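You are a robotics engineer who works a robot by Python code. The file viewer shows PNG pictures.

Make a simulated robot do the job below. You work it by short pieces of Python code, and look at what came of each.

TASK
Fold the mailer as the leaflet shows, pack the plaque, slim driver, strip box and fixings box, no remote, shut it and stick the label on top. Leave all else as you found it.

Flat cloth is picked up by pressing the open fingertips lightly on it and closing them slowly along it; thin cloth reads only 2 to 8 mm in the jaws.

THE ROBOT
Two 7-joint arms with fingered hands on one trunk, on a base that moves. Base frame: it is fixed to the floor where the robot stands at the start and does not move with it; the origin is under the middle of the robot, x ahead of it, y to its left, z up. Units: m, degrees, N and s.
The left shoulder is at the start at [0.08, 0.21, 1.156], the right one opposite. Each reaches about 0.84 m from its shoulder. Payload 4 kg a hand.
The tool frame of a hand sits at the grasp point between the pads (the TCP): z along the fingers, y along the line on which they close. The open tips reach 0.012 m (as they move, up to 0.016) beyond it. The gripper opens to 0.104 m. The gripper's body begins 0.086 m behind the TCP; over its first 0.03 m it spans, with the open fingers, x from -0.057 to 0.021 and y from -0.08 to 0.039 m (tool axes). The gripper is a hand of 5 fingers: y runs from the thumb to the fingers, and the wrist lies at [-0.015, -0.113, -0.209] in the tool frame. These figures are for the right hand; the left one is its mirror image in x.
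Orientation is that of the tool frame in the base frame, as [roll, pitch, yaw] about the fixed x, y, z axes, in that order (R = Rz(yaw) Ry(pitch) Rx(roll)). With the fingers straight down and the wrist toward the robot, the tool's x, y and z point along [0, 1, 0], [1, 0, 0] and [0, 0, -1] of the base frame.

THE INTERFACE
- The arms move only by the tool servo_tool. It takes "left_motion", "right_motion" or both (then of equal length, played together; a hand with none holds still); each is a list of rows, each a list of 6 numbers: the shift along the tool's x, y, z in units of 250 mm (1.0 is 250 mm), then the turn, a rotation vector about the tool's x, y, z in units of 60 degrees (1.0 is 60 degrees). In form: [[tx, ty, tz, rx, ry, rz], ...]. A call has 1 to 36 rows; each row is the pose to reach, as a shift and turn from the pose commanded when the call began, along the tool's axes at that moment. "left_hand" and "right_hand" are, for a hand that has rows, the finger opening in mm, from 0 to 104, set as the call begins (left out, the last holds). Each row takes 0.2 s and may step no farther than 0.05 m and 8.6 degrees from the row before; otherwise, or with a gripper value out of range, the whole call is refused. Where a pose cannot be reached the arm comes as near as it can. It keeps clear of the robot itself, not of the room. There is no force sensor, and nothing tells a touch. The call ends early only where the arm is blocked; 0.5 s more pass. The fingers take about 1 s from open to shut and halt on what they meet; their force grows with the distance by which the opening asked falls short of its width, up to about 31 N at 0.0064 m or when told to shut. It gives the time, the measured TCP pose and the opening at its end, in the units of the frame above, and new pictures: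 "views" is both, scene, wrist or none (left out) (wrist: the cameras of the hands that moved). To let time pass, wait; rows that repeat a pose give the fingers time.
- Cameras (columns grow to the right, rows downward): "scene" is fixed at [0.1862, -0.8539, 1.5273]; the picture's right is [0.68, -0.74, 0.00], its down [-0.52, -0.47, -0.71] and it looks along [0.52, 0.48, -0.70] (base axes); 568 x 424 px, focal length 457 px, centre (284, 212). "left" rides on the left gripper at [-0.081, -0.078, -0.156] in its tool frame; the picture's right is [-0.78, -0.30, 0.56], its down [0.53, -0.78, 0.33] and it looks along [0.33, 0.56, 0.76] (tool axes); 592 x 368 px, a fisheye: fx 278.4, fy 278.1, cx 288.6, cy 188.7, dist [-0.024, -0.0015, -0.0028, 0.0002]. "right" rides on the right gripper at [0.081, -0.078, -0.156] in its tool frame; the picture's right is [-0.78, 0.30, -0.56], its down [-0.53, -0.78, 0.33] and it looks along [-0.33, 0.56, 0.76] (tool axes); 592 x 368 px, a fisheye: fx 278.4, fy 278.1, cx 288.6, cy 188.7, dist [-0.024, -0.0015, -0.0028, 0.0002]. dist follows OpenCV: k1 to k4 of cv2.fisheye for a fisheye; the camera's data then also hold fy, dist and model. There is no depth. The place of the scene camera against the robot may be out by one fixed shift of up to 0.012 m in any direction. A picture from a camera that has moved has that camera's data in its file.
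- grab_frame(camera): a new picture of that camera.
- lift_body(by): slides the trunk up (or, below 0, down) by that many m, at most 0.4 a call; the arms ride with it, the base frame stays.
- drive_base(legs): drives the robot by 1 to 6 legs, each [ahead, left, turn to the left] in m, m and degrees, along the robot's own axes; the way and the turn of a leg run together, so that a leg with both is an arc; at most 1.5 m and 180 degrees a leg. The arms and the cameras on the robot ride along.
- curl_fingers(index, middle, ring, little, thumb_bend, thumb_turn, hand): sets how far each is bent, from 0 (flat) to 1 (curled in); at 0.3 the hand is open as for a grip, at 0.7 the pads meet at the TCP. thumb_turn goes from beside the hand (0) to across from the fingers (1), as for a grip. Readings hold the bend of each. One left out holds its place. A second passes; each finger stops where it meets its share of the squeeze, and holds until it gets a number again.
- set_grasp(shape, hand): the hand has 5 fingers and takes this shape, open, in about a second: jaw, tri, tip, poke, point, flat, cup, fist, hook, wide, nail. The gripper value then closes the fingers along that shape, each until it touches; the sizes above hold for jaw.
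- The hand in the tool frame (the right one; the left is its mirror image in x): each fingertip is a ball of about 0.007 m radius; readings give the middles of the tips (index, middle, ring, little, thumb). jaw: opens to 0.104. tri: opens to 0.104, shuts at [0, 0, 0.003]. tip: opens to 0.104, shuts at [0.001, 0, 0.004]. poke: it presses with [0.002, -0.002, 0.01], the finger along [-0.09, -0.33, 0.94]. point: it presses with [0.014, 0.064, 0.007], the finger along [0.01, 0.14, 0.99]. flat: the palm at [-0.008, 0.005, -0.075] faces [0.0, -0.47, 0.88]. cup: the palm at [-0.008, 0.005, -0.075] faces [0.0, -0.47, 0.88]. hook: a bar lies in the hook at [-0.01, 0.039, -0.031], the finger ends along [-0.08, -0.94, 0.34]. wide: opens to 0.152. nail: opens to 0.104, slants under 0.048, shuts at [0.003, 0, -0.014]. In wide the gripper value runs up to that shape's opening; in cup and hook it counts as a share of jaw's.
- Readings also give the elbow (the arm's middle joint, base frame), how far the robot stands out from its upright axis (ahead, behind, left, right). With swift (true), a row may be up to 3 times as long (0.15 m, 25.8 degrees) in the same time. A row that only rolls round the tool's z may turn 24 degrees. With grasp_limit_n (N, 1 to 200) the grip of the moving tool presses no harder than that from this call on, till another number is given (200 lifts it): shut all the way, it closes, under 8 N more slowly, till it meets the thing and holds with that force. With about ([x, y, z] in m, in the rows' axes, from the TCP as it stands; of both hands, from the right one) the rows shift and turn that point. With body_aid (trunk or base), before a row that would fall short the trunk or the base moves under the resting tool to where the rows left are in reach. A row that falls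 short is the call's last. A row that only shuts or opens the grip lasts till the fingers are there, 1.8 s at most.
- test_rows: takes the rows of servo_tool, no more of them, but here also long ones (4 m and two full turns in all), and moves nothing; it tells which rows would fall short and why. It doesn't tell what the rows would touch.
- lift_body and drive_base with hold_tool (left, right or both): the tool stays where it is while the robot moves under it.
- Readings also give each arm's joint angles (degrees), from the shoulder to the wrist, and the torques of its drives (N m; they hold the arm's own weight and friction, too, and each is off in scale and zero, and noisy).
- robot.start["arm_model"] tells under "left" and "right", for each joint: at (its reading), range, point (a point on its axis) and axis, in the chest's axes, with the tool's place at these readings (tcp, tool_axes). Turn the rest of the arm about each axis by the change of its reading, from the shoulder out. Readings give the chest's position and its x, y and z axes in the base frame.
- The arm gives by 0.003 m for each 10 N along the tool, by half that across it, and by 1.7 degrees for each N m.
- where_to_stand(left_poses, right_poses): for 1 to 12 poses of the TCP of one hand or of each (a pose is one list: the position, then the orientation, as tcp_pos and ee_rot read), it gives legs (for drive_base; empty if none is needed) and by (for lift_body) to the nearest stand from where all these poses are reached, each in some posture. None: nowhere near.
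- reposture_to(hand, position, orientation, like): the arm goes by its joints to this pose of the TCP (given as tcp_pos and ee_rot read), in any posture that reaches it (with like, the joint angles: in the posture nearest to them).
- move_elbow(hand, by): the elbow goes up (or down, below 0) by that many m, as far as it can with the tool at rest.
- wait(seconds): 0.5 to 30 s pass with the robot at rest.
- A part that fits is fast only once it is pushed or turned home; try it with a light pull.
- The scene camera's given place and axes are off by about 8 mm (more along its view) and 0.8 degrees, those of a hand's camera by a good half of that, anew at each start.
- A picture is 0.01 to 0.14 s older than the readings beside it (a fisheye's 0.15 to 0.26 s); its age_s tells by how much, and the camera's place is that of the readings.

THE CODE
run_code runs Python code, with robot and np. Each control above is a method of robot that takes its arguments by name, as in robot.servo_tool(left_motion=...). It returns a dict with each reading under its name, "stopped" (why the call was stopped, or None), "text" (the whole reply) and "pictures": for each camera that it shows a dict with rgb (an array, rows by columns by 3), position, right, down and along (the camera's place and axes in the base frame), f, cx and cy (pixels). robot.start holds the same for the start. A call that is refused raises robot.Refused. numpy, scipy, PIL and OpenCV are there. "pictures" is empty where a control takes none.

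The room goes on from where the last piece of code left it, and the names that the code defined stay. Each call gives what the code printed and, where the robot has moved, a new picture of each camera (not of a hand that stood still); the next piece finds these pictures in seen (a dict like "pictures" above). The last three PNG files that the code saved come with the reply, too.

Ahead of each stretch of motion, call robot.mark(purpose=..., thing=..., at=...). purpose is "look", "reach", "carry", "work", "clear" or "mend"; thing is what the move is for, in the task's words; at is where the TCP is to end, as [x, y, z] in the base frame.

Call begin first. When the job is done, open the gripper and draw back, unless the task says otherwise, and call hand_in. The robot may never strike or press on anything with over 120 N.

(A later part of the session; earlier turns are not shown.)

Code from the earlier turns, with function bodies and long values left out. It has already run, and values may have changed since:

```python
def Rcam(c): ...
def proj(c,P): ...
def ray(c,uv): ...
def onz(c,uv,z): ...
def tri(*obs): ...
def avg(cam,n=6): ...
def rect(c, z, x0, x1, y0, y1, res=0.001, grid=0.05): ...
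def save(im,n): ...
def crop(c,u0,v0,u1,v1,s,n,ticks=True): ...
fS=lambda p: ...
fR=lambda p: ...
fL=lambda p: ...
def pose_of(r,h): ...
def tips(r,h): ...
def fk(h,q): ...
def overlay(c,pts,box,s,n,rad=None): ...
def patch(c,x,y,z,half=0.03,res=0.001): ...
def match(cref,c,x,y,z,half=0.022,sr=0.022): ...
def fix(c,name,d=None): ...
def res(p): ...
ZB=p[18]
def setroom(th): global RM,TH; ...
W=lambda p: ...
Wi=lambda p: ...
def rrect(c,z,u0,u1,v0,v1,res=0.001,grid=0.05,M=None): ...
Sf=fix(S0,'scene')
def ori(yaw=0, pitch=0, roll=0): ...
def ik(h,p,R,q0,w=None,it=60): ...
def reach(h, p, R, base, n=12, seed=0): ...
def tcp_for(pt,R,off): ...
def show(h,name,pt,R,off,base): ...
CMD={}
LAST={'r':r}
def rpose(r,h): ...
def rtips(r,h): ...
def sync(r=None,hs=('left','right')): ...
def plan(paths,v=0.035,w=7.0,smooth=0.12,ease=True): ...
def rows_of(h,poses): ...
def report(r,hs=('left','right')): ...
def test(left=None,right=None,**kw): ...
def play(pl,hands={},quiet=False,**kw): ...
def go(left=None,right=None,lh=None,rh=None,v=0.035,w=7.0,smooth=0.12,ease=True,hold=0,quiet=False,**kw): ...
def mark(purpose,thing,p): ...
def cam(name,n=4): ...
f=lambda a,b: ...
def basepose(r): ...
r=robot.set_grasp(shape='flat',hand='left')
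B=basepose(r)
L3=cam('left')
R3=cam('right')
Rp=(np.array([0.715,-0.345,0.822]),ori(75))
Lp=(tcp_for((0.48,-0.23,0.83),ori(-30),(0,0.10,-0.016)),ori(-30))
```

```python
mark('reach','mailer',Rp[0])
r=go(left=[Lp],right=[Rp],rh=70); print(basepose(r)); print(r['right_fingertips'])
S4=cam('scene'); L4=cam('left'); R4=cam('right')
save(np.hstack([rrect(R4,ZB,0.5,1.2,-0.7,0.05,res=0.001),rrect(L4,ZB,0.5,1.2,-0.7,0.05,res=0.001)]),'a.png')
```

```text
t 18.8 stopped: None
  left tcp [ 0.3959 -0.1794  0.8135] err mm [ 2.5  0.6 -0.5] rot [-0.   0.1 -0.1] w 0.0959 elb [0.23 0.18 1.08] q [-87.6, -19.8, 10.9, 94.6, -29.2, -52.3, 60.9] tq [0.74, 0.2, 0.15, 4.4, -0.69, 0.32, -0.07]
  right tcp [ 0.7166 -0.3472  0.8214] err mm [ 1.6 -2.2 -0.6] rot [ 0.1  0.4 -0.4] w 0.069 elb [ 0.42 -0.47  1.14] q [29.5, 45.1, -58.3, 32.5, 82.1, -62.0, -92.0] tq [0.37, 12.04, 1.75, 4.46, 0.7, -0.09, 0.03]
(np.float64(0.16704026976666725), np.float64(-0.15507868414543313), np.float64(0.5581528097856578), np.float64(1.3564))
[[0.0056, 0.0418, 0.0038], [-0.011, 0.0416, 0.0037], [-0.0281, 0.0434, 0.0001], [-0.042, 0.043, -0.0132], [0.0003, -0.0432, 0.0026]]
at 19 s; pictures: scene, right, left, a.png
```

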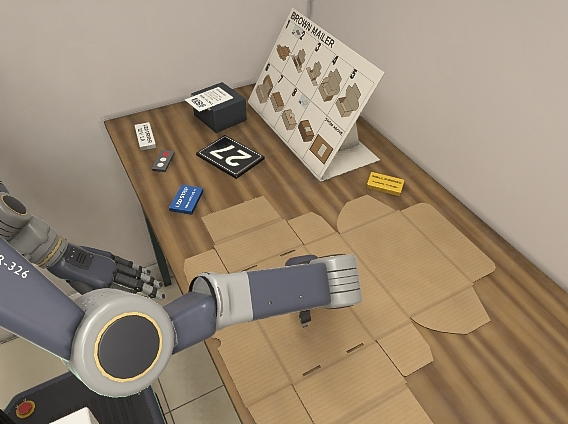

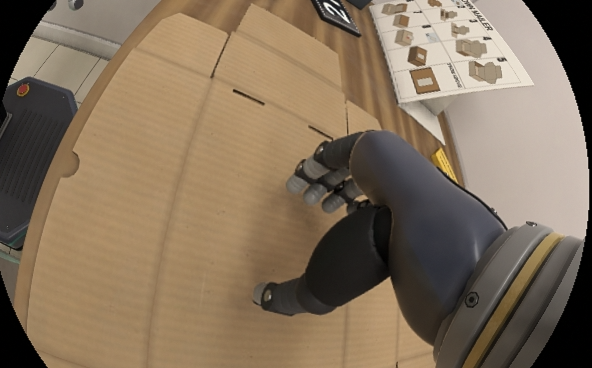

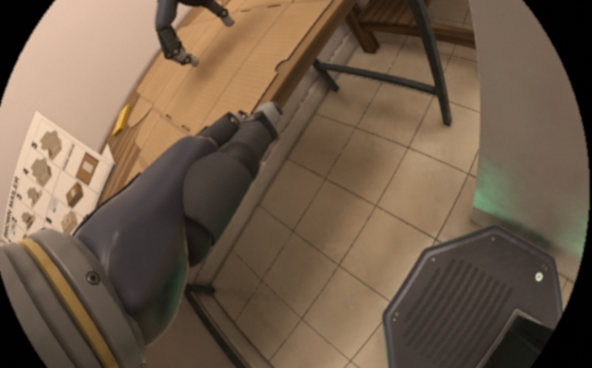

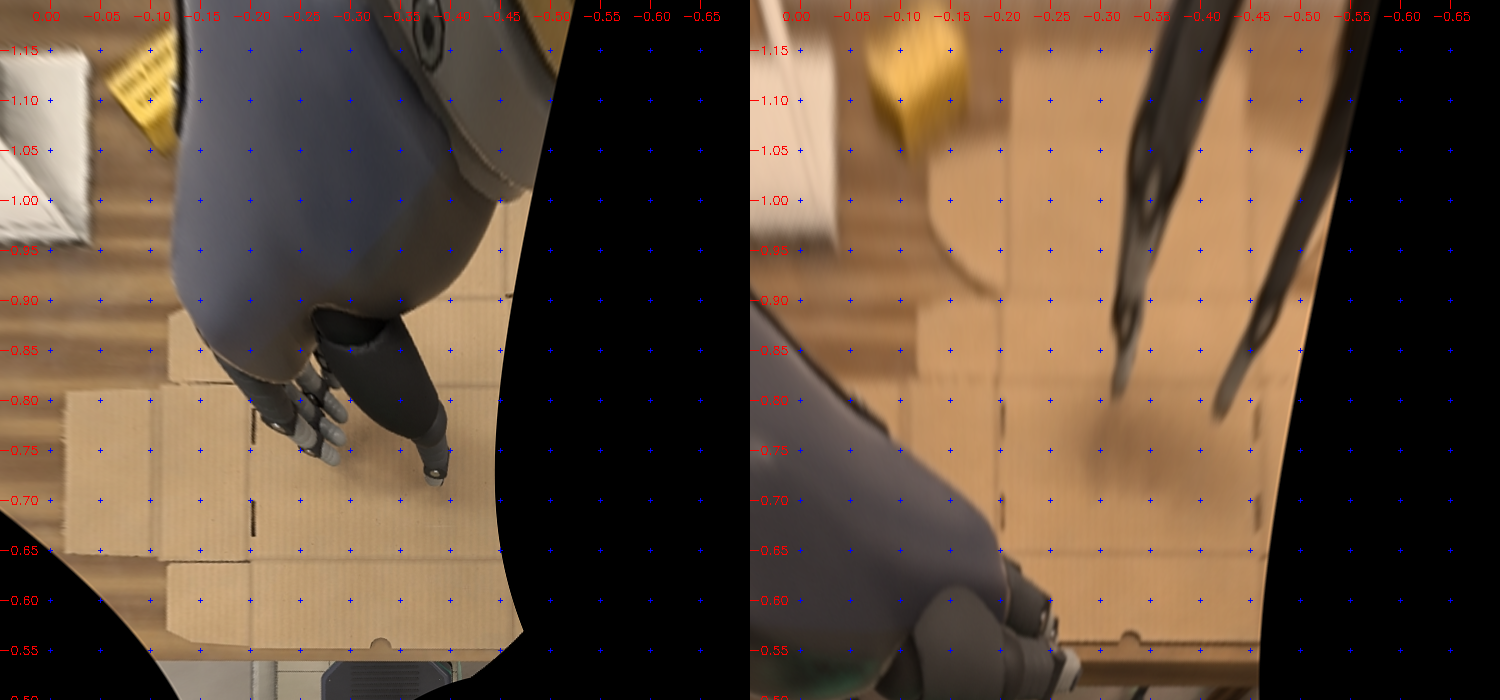

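```python
mark('reach','mailer',[0.715,-0.345,0.791])
p,R=CMD['right']
for z in (0.796,0.7925,0.790):
    r=go(right=[(np.array([p[0],p[1],z]),R)],v=0.012,quiet=True); report(r,['right']); print(rtips(r,'right')[:,2],r['right_bend'])
```

```text
t 20.1 stopped: None
  right tcp [ 0.7148 -0.3448  0.7962] err mm [-0.2  0.2  0.2] rot [ 0.1  0.4 -0.4] w 0.069 elb [ 0.43 -0.46  1.14] q [24.4, 45.6, -55.2, 23.0, 85.1, -59.8, -98.8] tq [0.97, 11.98, 1.21, 4.45, 0.62, -0.09, 0.08]
[0.7924 0.7924 0.7959 0.8091 0.7936] [0.43, 0.43, 0.43, 0.44, 0.43, 0.99]
t 20.8 stopped: None
  right tcp [ 0.7159 -0.3454  0.7952] err mm [ 0.9 -0.4  2.7] rot [ 0.3  0.1 -0.4] w 0.0685 elb [ 0.43 -0.46  1.14] q [23.8, 45.9, -54.7, 21.7, 85.6, -59.6, -99.8] tq [0.61, 11.69, 1.1, 3.37, 0.33, 0.1, 0.02]
[0.7916 0.7929 0.7952 0.8085 0.7924] [0.43, 0.44, 0.43, 0.44, 0.43, 0.99]
t 21.5 stopped: None
  right tcp [ 0.7159 -0.3452  0.7951] err mm [ 0.9 -0.2  5.1] rot [ 0.4 -0.  -0.4] w 0.0685 elb [ 0.43 -0.46  1.14] q [23.4, 46.0, -54.3, 21.0, 85.9, -59.6, -100.4] tq [-0.19, 9.64, 0.12, 1.94, -0.1, 0.58, -0.05]
[0.7916 0.7912 0.7953 0.8085 0.7922] [0.43, 0.44, 0.43, 0.44, 0.44, 0.99]
at 21 s; pictures: scene, right
```

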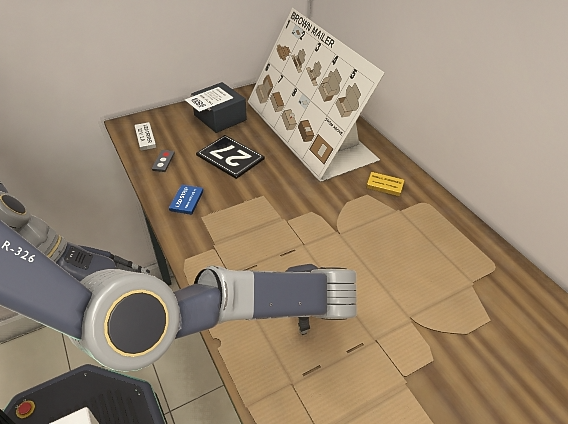

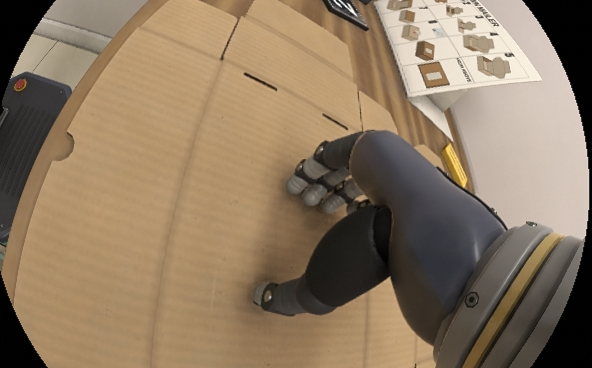

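```python
ZT=0.7915; ZB=0.783
FT=np.array([0.011,0.102,-0.0155])
def Lf(pt,R): return (tcp_for(pt,R,FT),R)
Rl=ori(-30)
p,R=CMD['right']
mark('work','mailer',p+[-0.06,0,0])
r=go(left=[Lf((0.47,-0.265,0.785),Rl),Lf((0.485,-0.275,0.76),Rl)],right=[(p+[-0.03,0,0.0005],R),(p+[-0.06,0,0.001],R)],v=0.015)
S5=cam('scene'); L5=cam('left'); R5=cam('right')
save(np.hstack([rrect(R5,ZB,0.45,1.15,-0.7,0.05,res=0.001),rrect(S5,ZB,0.45,1.15,-0.7,0.05,res=0.001)]),'a.png')
print(rtips(r,'left'))
```

```text
t 23.6 stopped: None
  left tcp [ 0.3934 -0.2328  0.7444] err mm [ 2.3  0.7 -0.1] rot [-0.   0.1 -0.1] w 0.0959 elb [0.23 0.11 1.06] q [-86.2, -6.5, 9.0, 71.9, -36.9, -44.8, 68.9] tq [0.47, 2.33, -0.46, 4.29, -0.82, 0.24, -0.04]
  right tcp [ 0.6588 -0.3459  0.7944] err mm [ 3.8 -0.9  3.4] rot [ 0.2 -0.5 -0.3] w 0.0682 elb [ 0.36 -0.49  1.1 ] q [42.3, 35.0, -64.5, 46.2, 75.3, -60.5, -90.5] tq [0.51, 7.31, 0.87, 3.03, 0.07, -0.44, -0.03]
[[ 0.4692 -0.2913  0.7675]
 [ 0.4904 -0.2755  0.7631]
 [ 0.4946 -0.253   0.7674]
 [ 0.4846 -0.2234  0.7775]
 [ 0.4218 -0.2964  0.7915]]
at 24 s; pictures: scene, right, left, a.png
```

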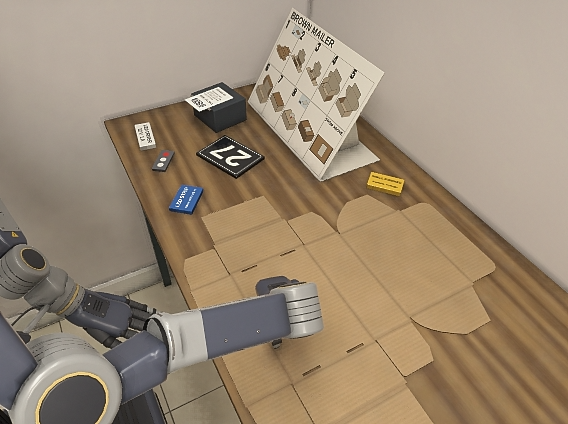

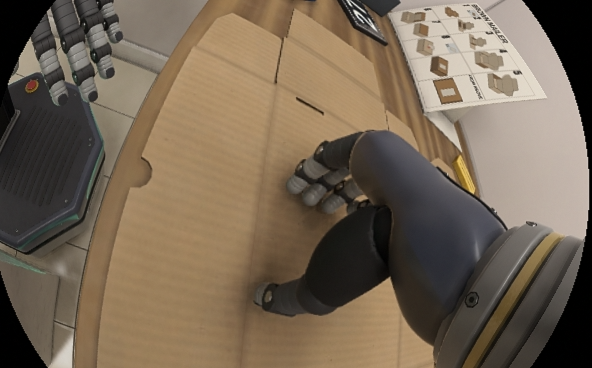

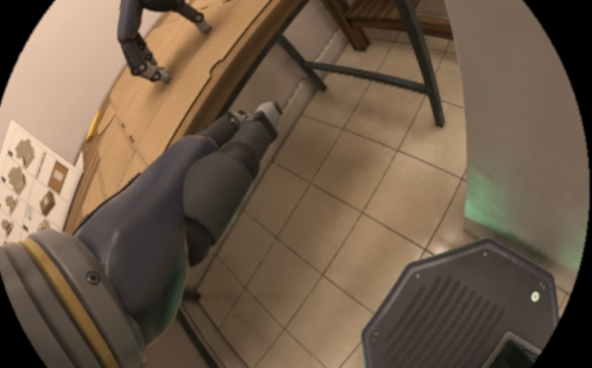

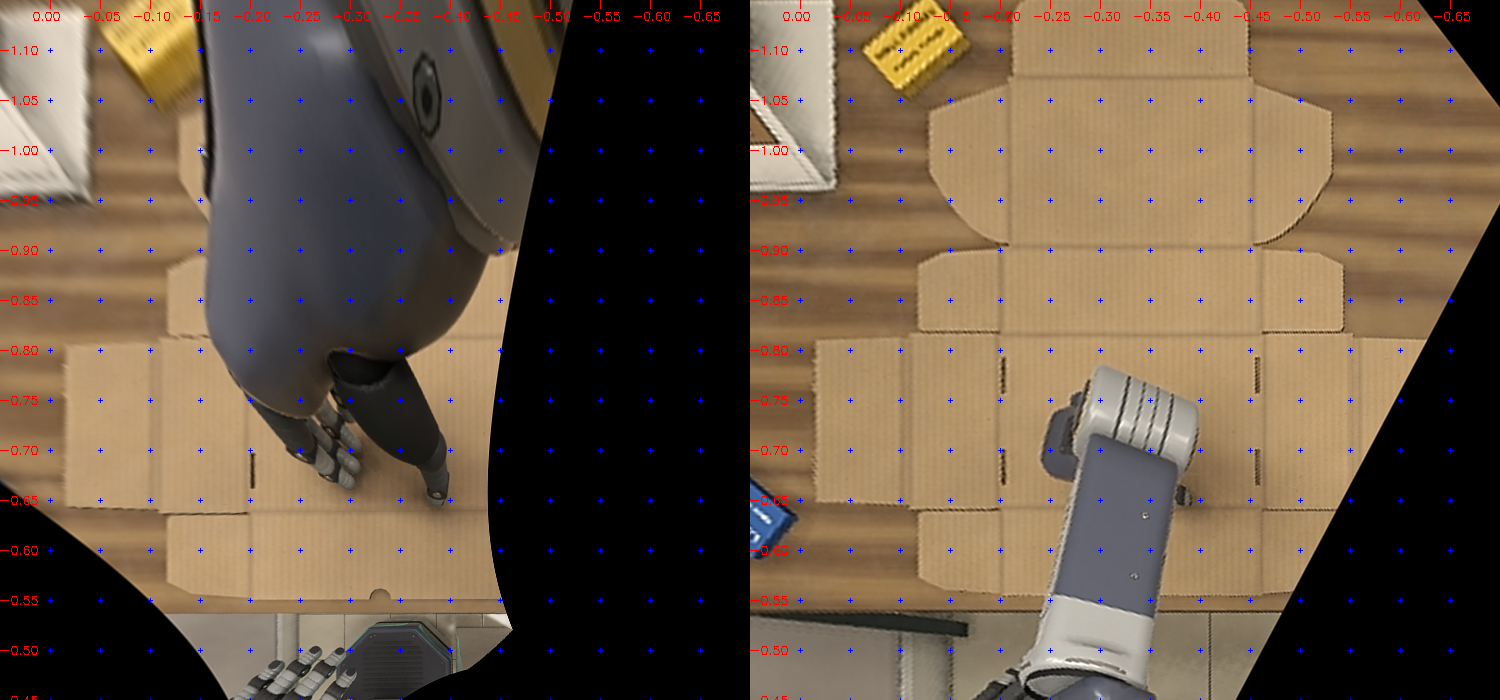

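```python
print(r['left_fingertips'],r['left_bend']); FT=np.array(r['left_fingertips'][1])
p,R=CMD['right']
mark('mend','mailer',Lf((0.605,-0.342,0.787),Rl)[0])
pr=(np.array([0.665,-0.345,0.805]),ori(80))
r=go(left=[Lf((0.50,-0.285,0.81),Rl),Lf((0.60,-0.342,0.81),Rl),Lf((0.605,-0.342,0.7865),Rl)],right=[pr],v=[0.03,0.035,0.012]); print(rtips(r,'left'),r['left_bend'])
```

```text
[[-0.0127, 0.0949, -0.0232], [0.0117, 0.1053, -0.0189], [0.0332, 0.0976, -0.0232], [0.0538, 0.0741, -0.0333], [-0.0409, 0.0564, -0.0471]] [0.01, 0.01, 0.0, 0.02, 0.7, 0.0]
t 25.6 stopped: None
  left tcp [ 0.5104 -0.3006  0.7694] err mm [ 2.4 -1.2  1.8] rot [-0.1 -0.1 -0.1] w 0.0959 elb [0.25 0.01 1.06] q [-75.2, 13.3, 22.3, 58.2, -29.1, -38.4, 39.1] tq [-0.12, 5.69, -1.04, 4.12, -0.46, 0.58, -0.02]
  right tcp [ 0.6655 -0.3459  0.806 ] err mm [ 0.5 -0.9  1. ] rot [ 0.3  0.1 -0.3] w 0.0685 elb [ 0.37 -0.49  1.12] q [38.7, 38.4, -63.4, 43.0, 77.8, -64.2, -93.8] tq [0.09, 10.59, 2.08, 4.28, 0.8, -0.08, -0.01]
[[ 0.5861 -0.3592  0.7928]
 [ 0.6076 -0.3437  0.7896]
 [ 0.6114 -0.3209  0.7928]
 [ 0.6008 -0.2895  0.8026]
 [ 0.5386 -0.3643  0.8166]] [0.01, 0.0, 0.0, 0.02, 0.7, 0.0]
at 26 s; pictures: scene, right, left
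```

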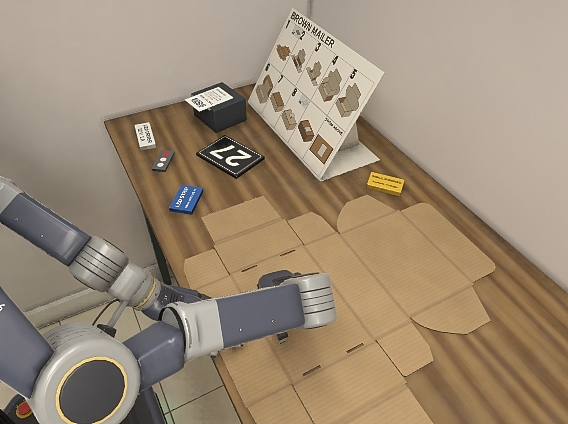

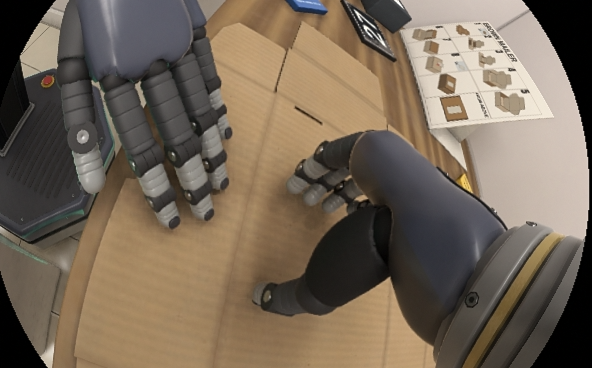

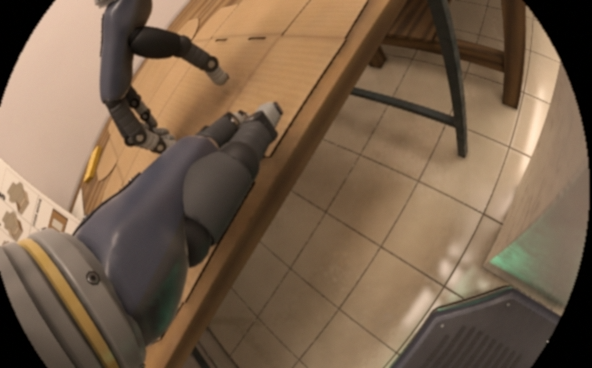

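```python
mark('work','mailer',Lf((0.546,-0.342,0.786),Rl)[0])
r=go(left=[Lf((0.546,-0.342,0.7855),Rl)],v=0.012); print(rtips(r,'left'),r['left_bend'])
S5=cam('scene'); L5=cam('left'); R5=cam('right')
save(np.hstack([rrect(R5,ZB,0.45,1.15,-0.7,0.05,res=0.001),rrect(S5,ZB,0.45,1.15,-0.7,0.05,res=0.001)]),'a.png')
```

```text
t 27.3 stopped: None
  left tcp [ 0.4514 -0.2993  0.7678] err mm [2.4 0.2 1.2] rot [-0.1 -0.1 -0.1] w 0.0959 elb [0.24 0.03 1.06] q [-83.4, 7.6, 17.9, 63.8, -33.3, -43.7, 53.2] tq [0.4, 4.68, -0.7, 4.11, -0.48, 0.33, -0.08]
  right tcp [ 0.6656 -0.3461  0.806 ] err mm [ 0.6 -1.1  1. ] rot [ 0.3  0.1 -0.3] w 0.0685 elb [ 0.37 -0.49  1.12] q [38.7, 38.4, -63.4, 42.9, 77.8, -64.2, -93.8] tq [0.11, 10.42, 2.02, 4.24, 0.77, -0.04, 0.02]
[[ 0.5271 -0.3578  0.7912]
 [ 0.5479 -0.3426  0.7872]
 [ 0.5524 -0.3195  0.7912]
 [ 0.5414 -0.2885  0.8008]
 [ 0.4796 -0.3629  0.815 ]] [0.01, 0.0, 0.0, 0.02, 0.7, 0.0]
at 27 s; pictures: scene, left, a.png
```

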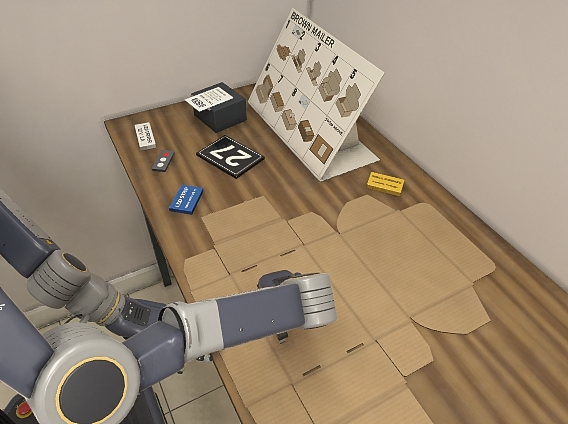

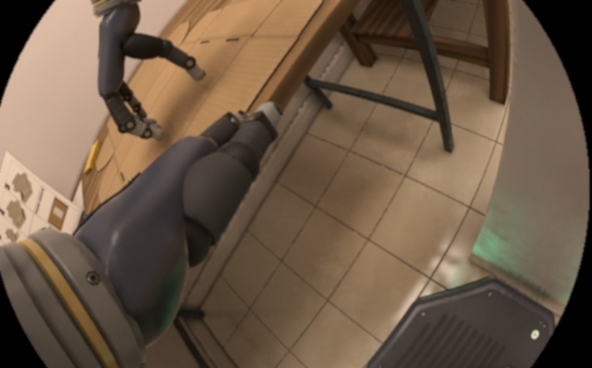

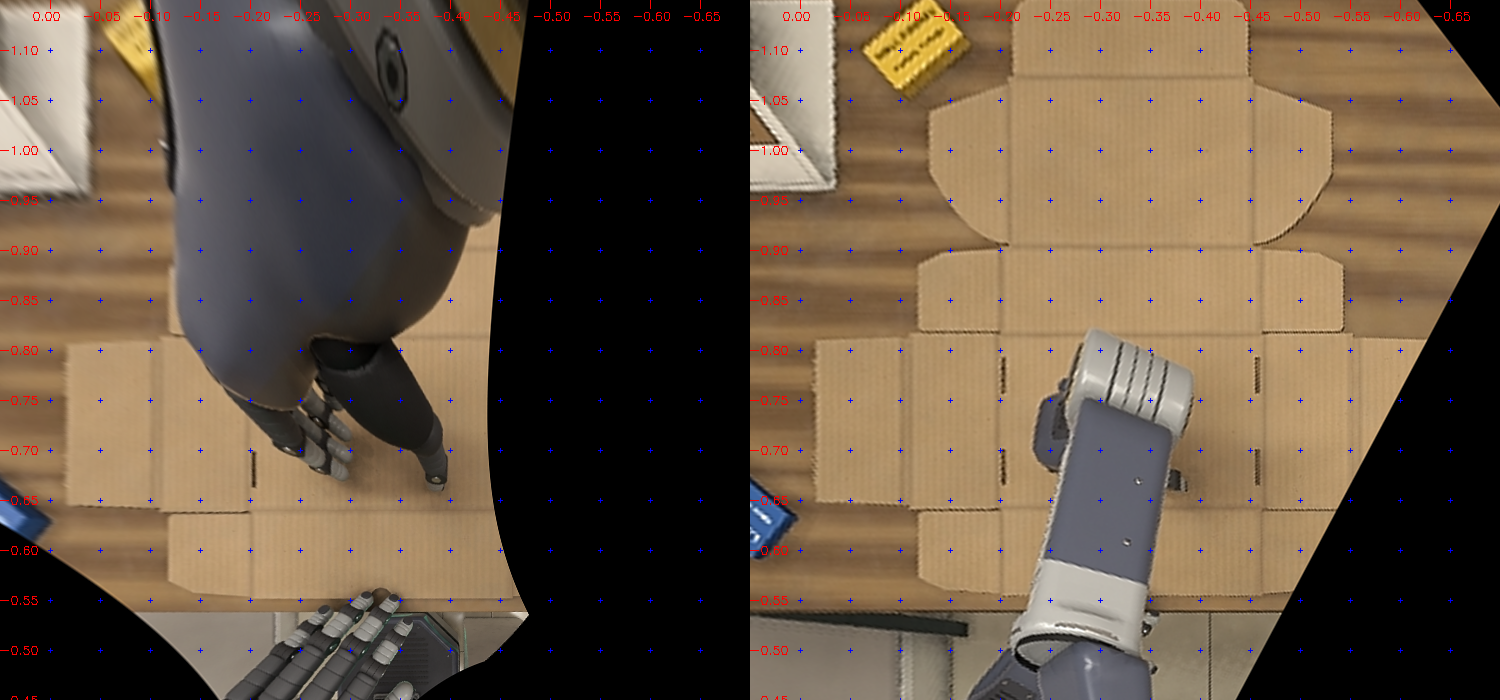

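```python
S5=cam('scene',10)
for (x,y) in [(0.74,-0.278),(0.7977,-0.398),(0.9394,-0.4581),(0.9412,-0.5506),(0.7887,-0.4918),(0.502,-0.2996),(0.61,-0.2273),(0.9022,-0.3416)]:
    p_,m=match(Sf,S5,x,y,ZB,sr=0.008); print(((p_[:2]-[x,y])*1000).round(2),round(m,2))
L5=cam('left',8); R5=cam('right',8)
crop(R5,20,60,200,260,6,'a.png'); crop(L5,170,0,380,200,5,'b.png')
```

```text
[ 0.03 -0.01] 0.98
[ 0.01 -0.15] 0.97
[-0.06 -0.03] 0.99
[-0.01  0.04] 0.99
[-0.03  0.02] 1.0
[-0.04  0.  ] 0.98
[-0.04 -0.02] 0.94
[0.01 0.08] 0.99
at 27 s; pictures: a.png, b.png
```

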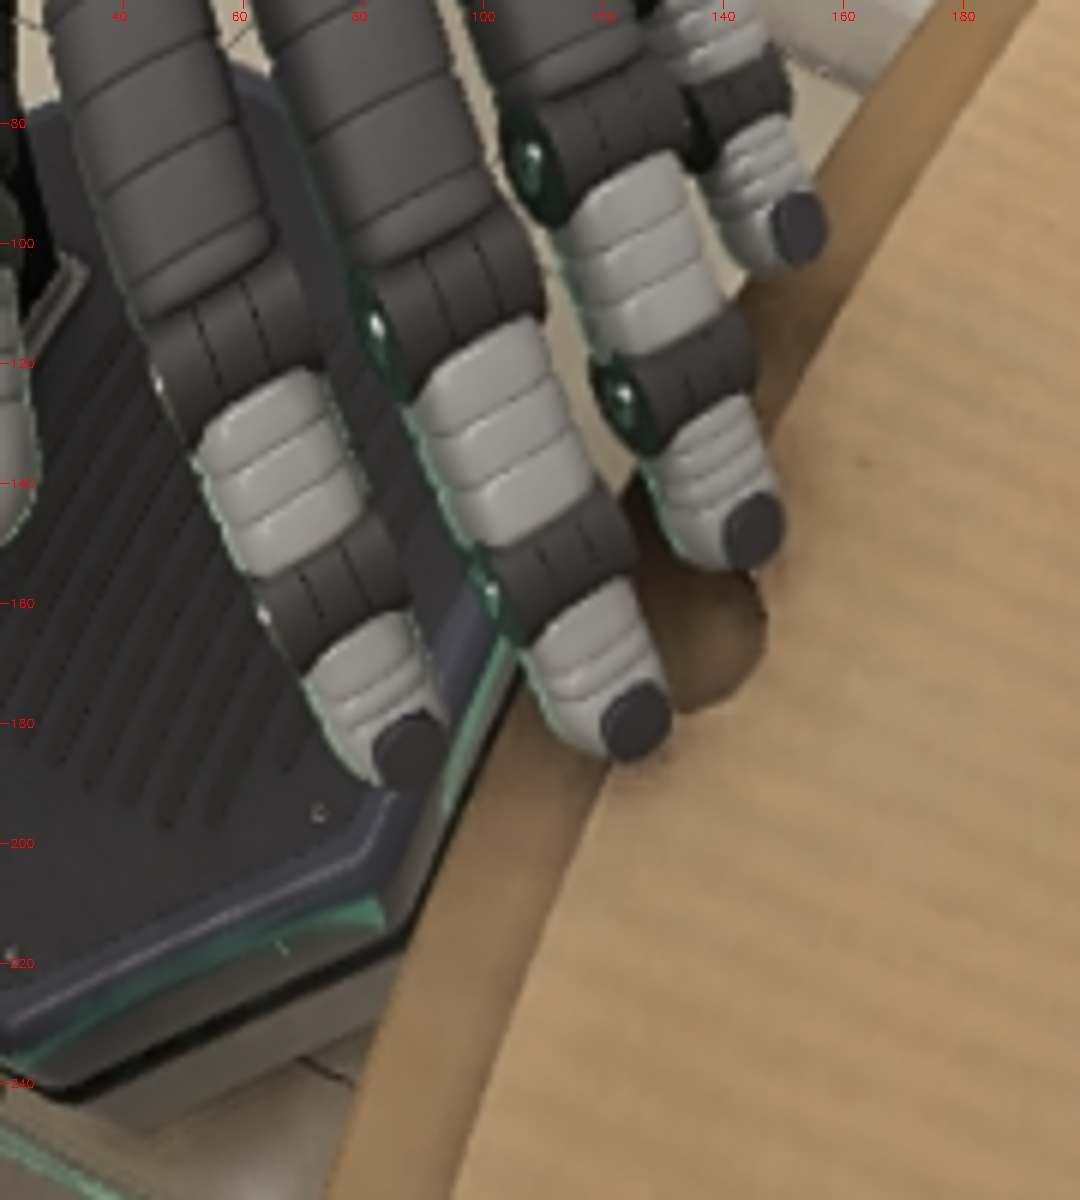

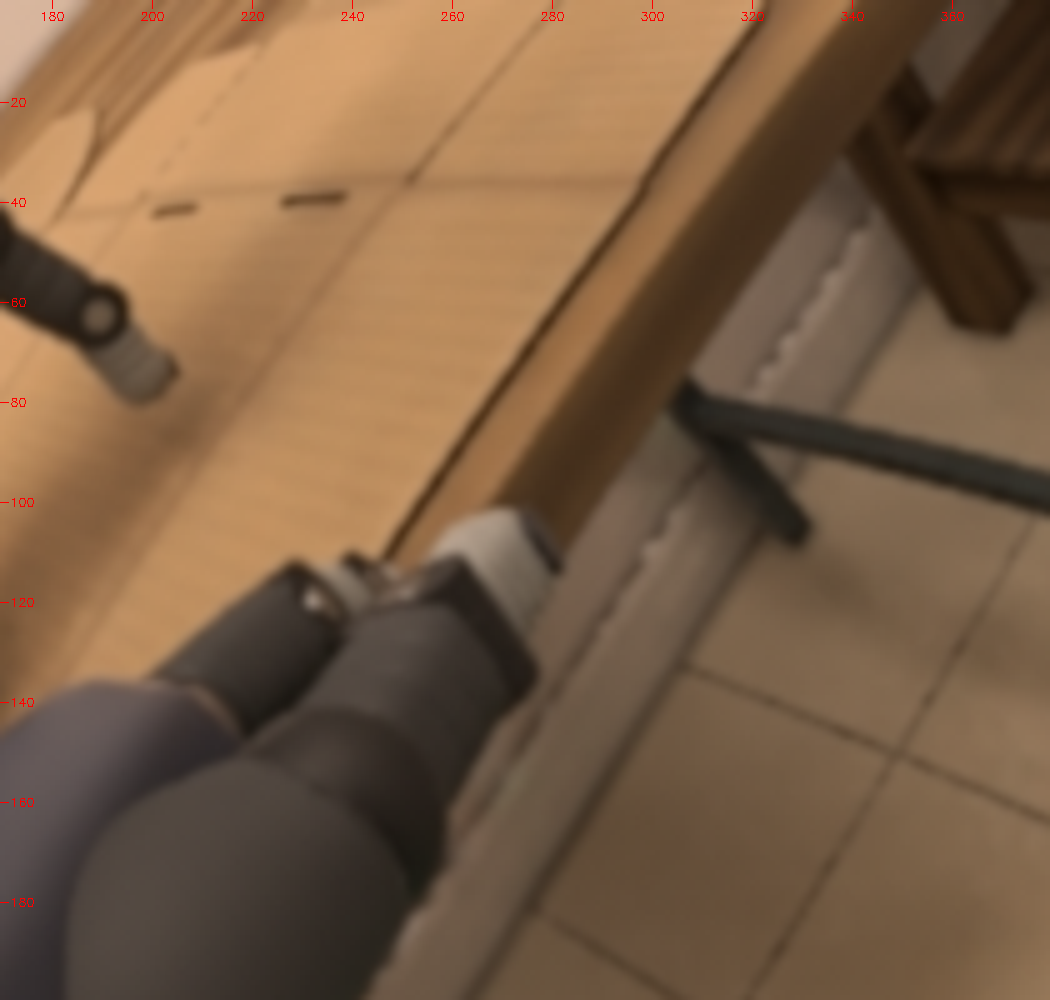

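```python
mark('mend','mailer',Lf((0.555,-0.346,0.7855),Rl)[0])
r=go(left=[Lf((0.554,-0.346,0.7855),Rl)],v=0.003); print(rtips(r,'left'),r['left_bend'])
S6=cam('scene',6)
for (x,y) in [(0.74,-0.278),(0.7977,-0.398),(0.9394,-0.4581),(0.9412,-0.5506),(0.61,-0.2273)]:
    p_,m=match(Sf,S6,x,y,ZB,sr=0.012); print(((p_[:2]-[x,y])*1000).round(2),round(m,2))
R5=cam('right',8); crop(R5,20,60,200,260,5,'a.png')
```

```text
t 28.6 stopped: None
  left tcp [ 0.4588 -0.3046  0.767 ] err mm [ 1.9 -1.1  0.4] rot [-0.2 -0.3 -0.3] w 0.0959 elb [0.24 0.03 1.06] q [-82.1, 9.0, 18.3, 62.3, -33.2, -42.7, 51.5] tq [1.02, 4.84, -0.34, 3.69, -0.68, 0.33, 0.05]
  right tcp [ 0.6655 -0.346   0.8061] err mm [ 0.5 -1.   1.1] rot [ 0.3  0.1 -0.3] w 0.0685 elb [ 0.37 -0.49  1.12] q [38.6, 38.4, -63.4, 42.9, 77.8, -64.2, -93.8] tq [0.29, 10.29, 2.07, 4.5, 0.77, -0.07, 0.01]
[[ 0.5343 -0.3634  0.7907]
 [ 0.5547 -0.348   0.7853]
 [ 0.5598 -0.3251  0.7907]
 [ 0.55   -0.2949  0.8002]
 [ 0.4867 -0.3683  0.8144]] [0.01, 0.02, 0.0, 0.02, 0.7, 0.0]
[ 4.62 -2.28] 0.86
[ 4.86 -1.38] 0.83
[ 5.74 -1.26] 0.88
[ 6.58 -0.95] 0.95
[ 4.8  -3.13] 0.78
at 29 s; pictures: scene, left, a.png
```

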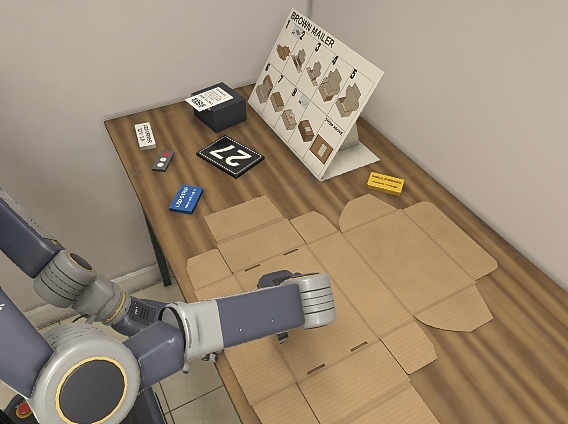

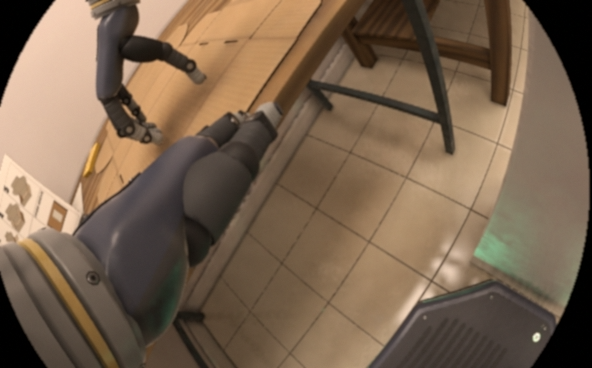

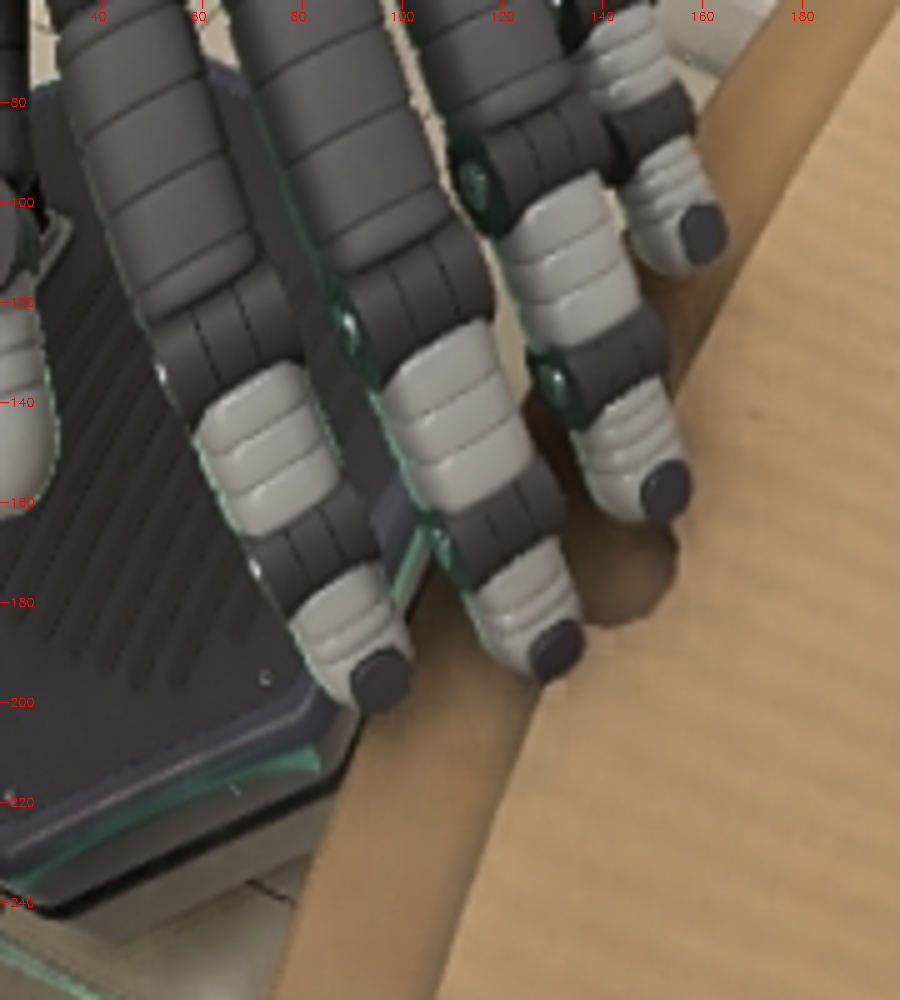

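```python
mark('reach','mailer',[0.57,-0.25,0.83])
r=go(left=[Lf((0.55,-0.33,0.82),Rl),(np.array([0.565,-0.25,0.83]),ori(0,10))],right=[(np.array([0.70,-0.36,0.81]),ori(80)),(np.array([0.725,-0.375,0.80]),ori(80))],quiet=True)
r=robot.set_grasp(shape='nail',hand='left'); LAST['r']=r
print(r['left_fingertips'],r['left_bend'],r['left_grip_width'])
mark('reach','mailer',[0.725,-0.375,0.791])
r=go(left=[(np.array([0.57,-0.25,0.815]),ori(0,10))],right=[(np.array([0.725,-0.375,0.791]),ori(80))],lh=40,v=0.008,hold=3)
print(r['left_fingertips'],r['left_bend'],r['left_grip_width'])
R5=cam('right',8); crop(R5,40,0,280,200,6,'a.png'); L5=cam('left',8); crop(L5,170,100,380,320,5,'b.png')
```

```text
[[-0.0001, 0.0595, 0.0021], [0.0086, -0.0027, -0.0459], [0.0243, -0.0072, -0.0491], [0.0369, -0.0092, -0.0569], [-0.0103, -0.052, 0.0041]] [0.3, 0.91, 0.91, 0.93, 0.32, 0.89] 0.0935
t 33.1 stopped: None
  left tcp [ 0.5715 -0.2513  0.8158] err mm [ 1.5 -1.3  0.8] rot [0.  0.  0.2] w 0.0473 elb [0.25 0.   1.06] q [-74.9, 13.7, 21.5, 62.3, -52.6, -54.4, 76.4] tq [0.39, 5.97, -1.04, 4.35, -0.96, 0.17, -0.05]
  right tcp [ 0.7248 -0.3759  0.7951] err mm [-0.2 -0.9  4.1] rot [ 0.3  0.1 -0.5] w 0.0686 elb [ 0.47 -0.44  1.17] q [16.4, 53.7, -50.3, 1.7, 91.2, -64.8, -115.7] tq [0.52, 13.1, 0.58, 3.67, 0.64, -0.42, 0.05]
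[[-0.0005, 0.0296, -0.0142], [0.0089, -0.0027, -0.0472], [0.0252, -0.0066, -0.0551], [0.0368, -0.0089, -0.062], [-0.001, -0.0311, -0.0133]] [0.62, 0.93, 0.95, 0.96, 0.4, 1.0] 0.0473
at 33 s; pictures: scene, right, left, a.png, b.png
```

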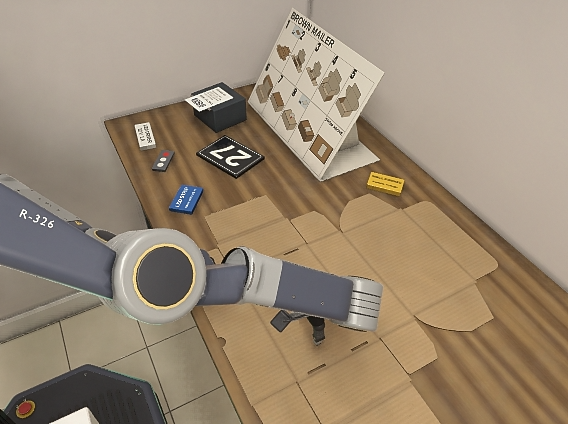

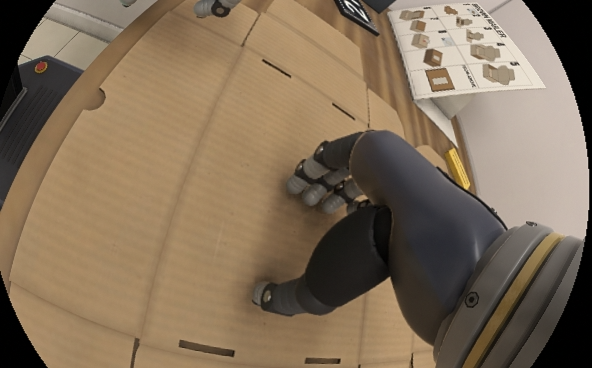

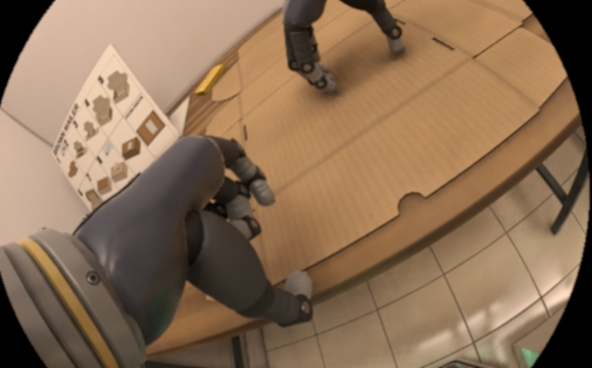

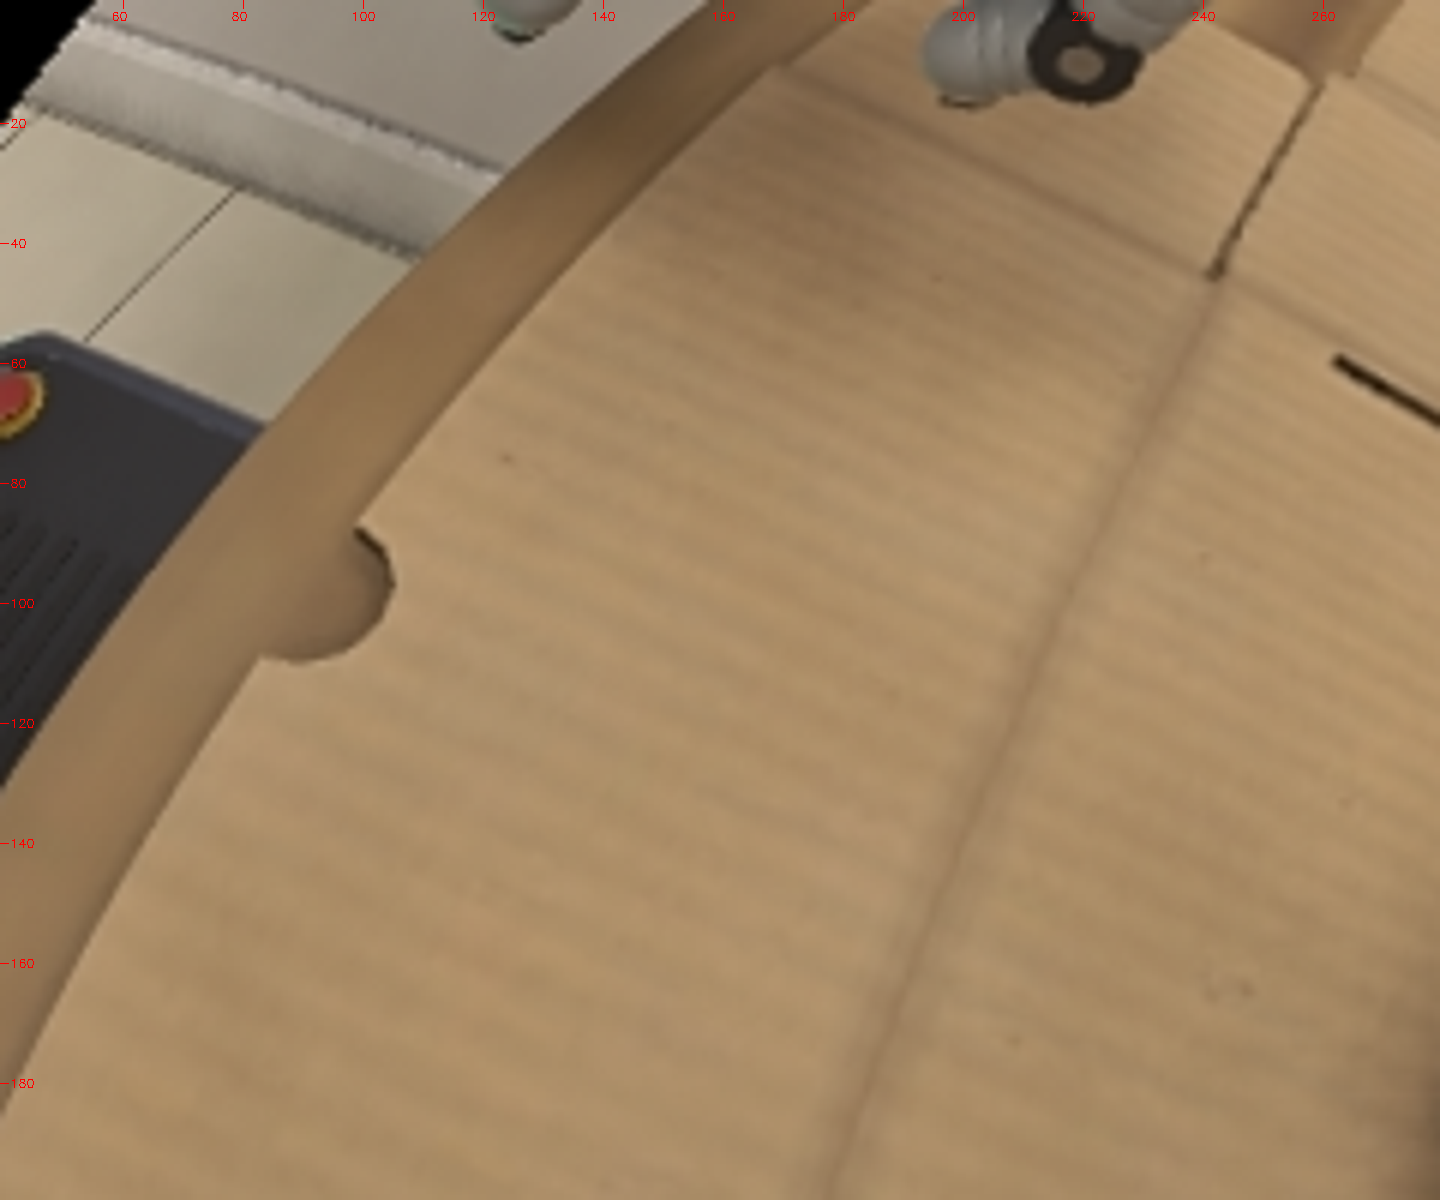

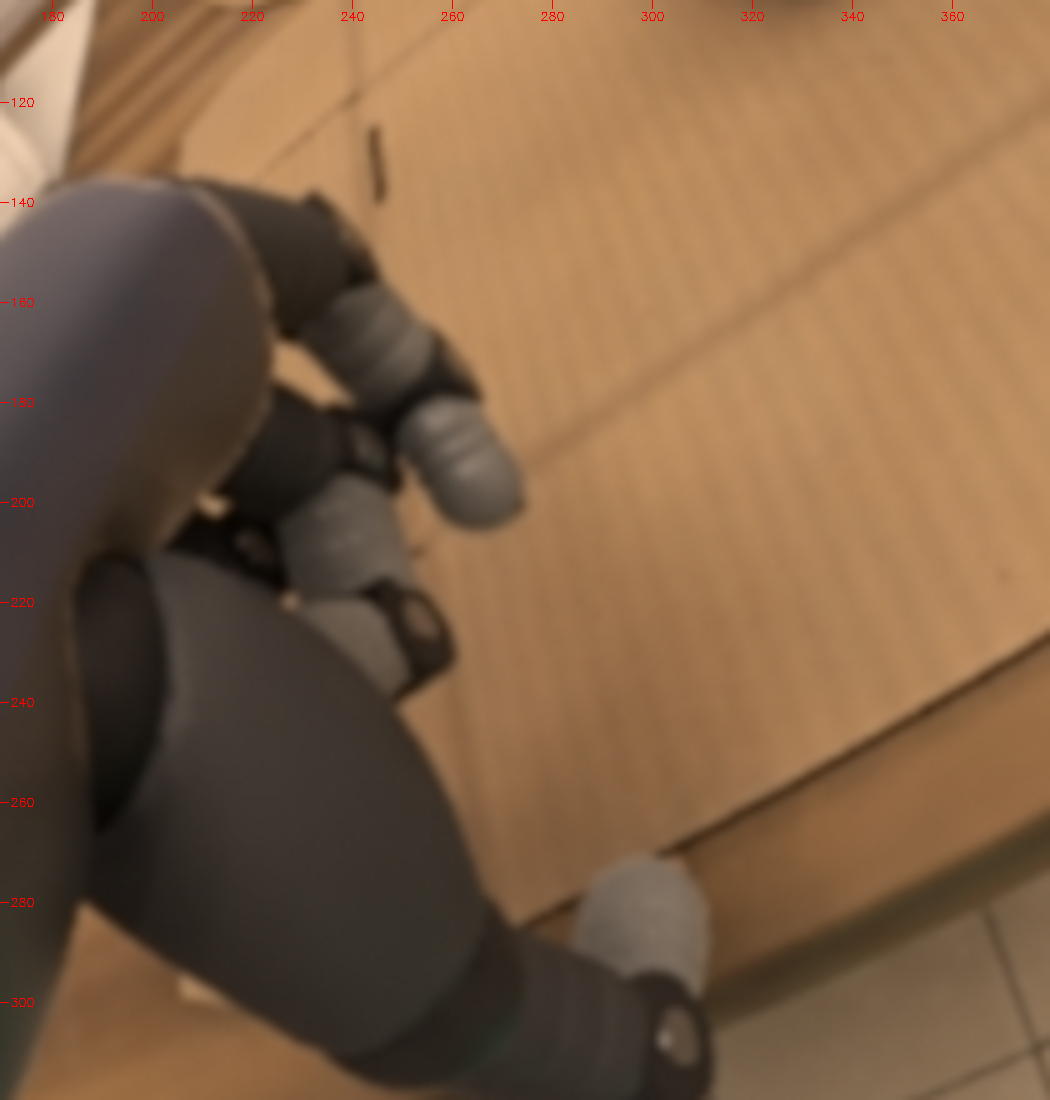

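```python
def tip_off(h,i): return np.array(LAST['r'][h+'_fingertips'][i])
TN=np.array([-0.001,-0.031,-0.0135]); Rn=ori(0,6)
def Lt(pt,R=None): R=Rn if R is None else R; return (tcp_for(pt,R,TN),R)
mark('reach','mailer front wall',Lt((0.546,-0.265,0.785))[0])
r=go(left=[Lt((0.546,-0.265,0.797)),Lt((0.546,-0.265,0.7855))],v=[0.02,0.006],quiet=True); report(r,['left']); print(rtips(r,'left')[[0,4]],r['left_fingertips'])
R5=cam('right',8); crop(R5,90,0,250,120,8,'a.png'); L5=cam('left',8); crop(L5,230,220,380,340,8,'b.png')
```

```text
t 34.5 stopped: None
  left tcp [ 0.5798 -0.2646  0.7762] err mm [ 1.6 -0.6  0.9] rot [ 0.1 -0.1 -0. ] w 0.0408 elb [ 0.26 -0.03  1.07] q [-72.6, 20.5, 26.0, 48.9, -55.9, -47.6, 77.3] tq [0.7, 7.3, -1.33, 3.71, -0.76, 0.23, -0.01]
[[ 0.6045 -0.2654  0.7931]
 [ 0.5509 -0.2654  0.7877]] [[-0.0007, 0.0263, -0.0142], [0.0097, -0.0041, -0.0471], [0.0252, -0.0066, -0.0551], [0.036, -0.0082, -0.0617], [-0.0007, -0.0275, -0.0145]]
at 34 s; pictures: scene, left, a.png, b.png
```

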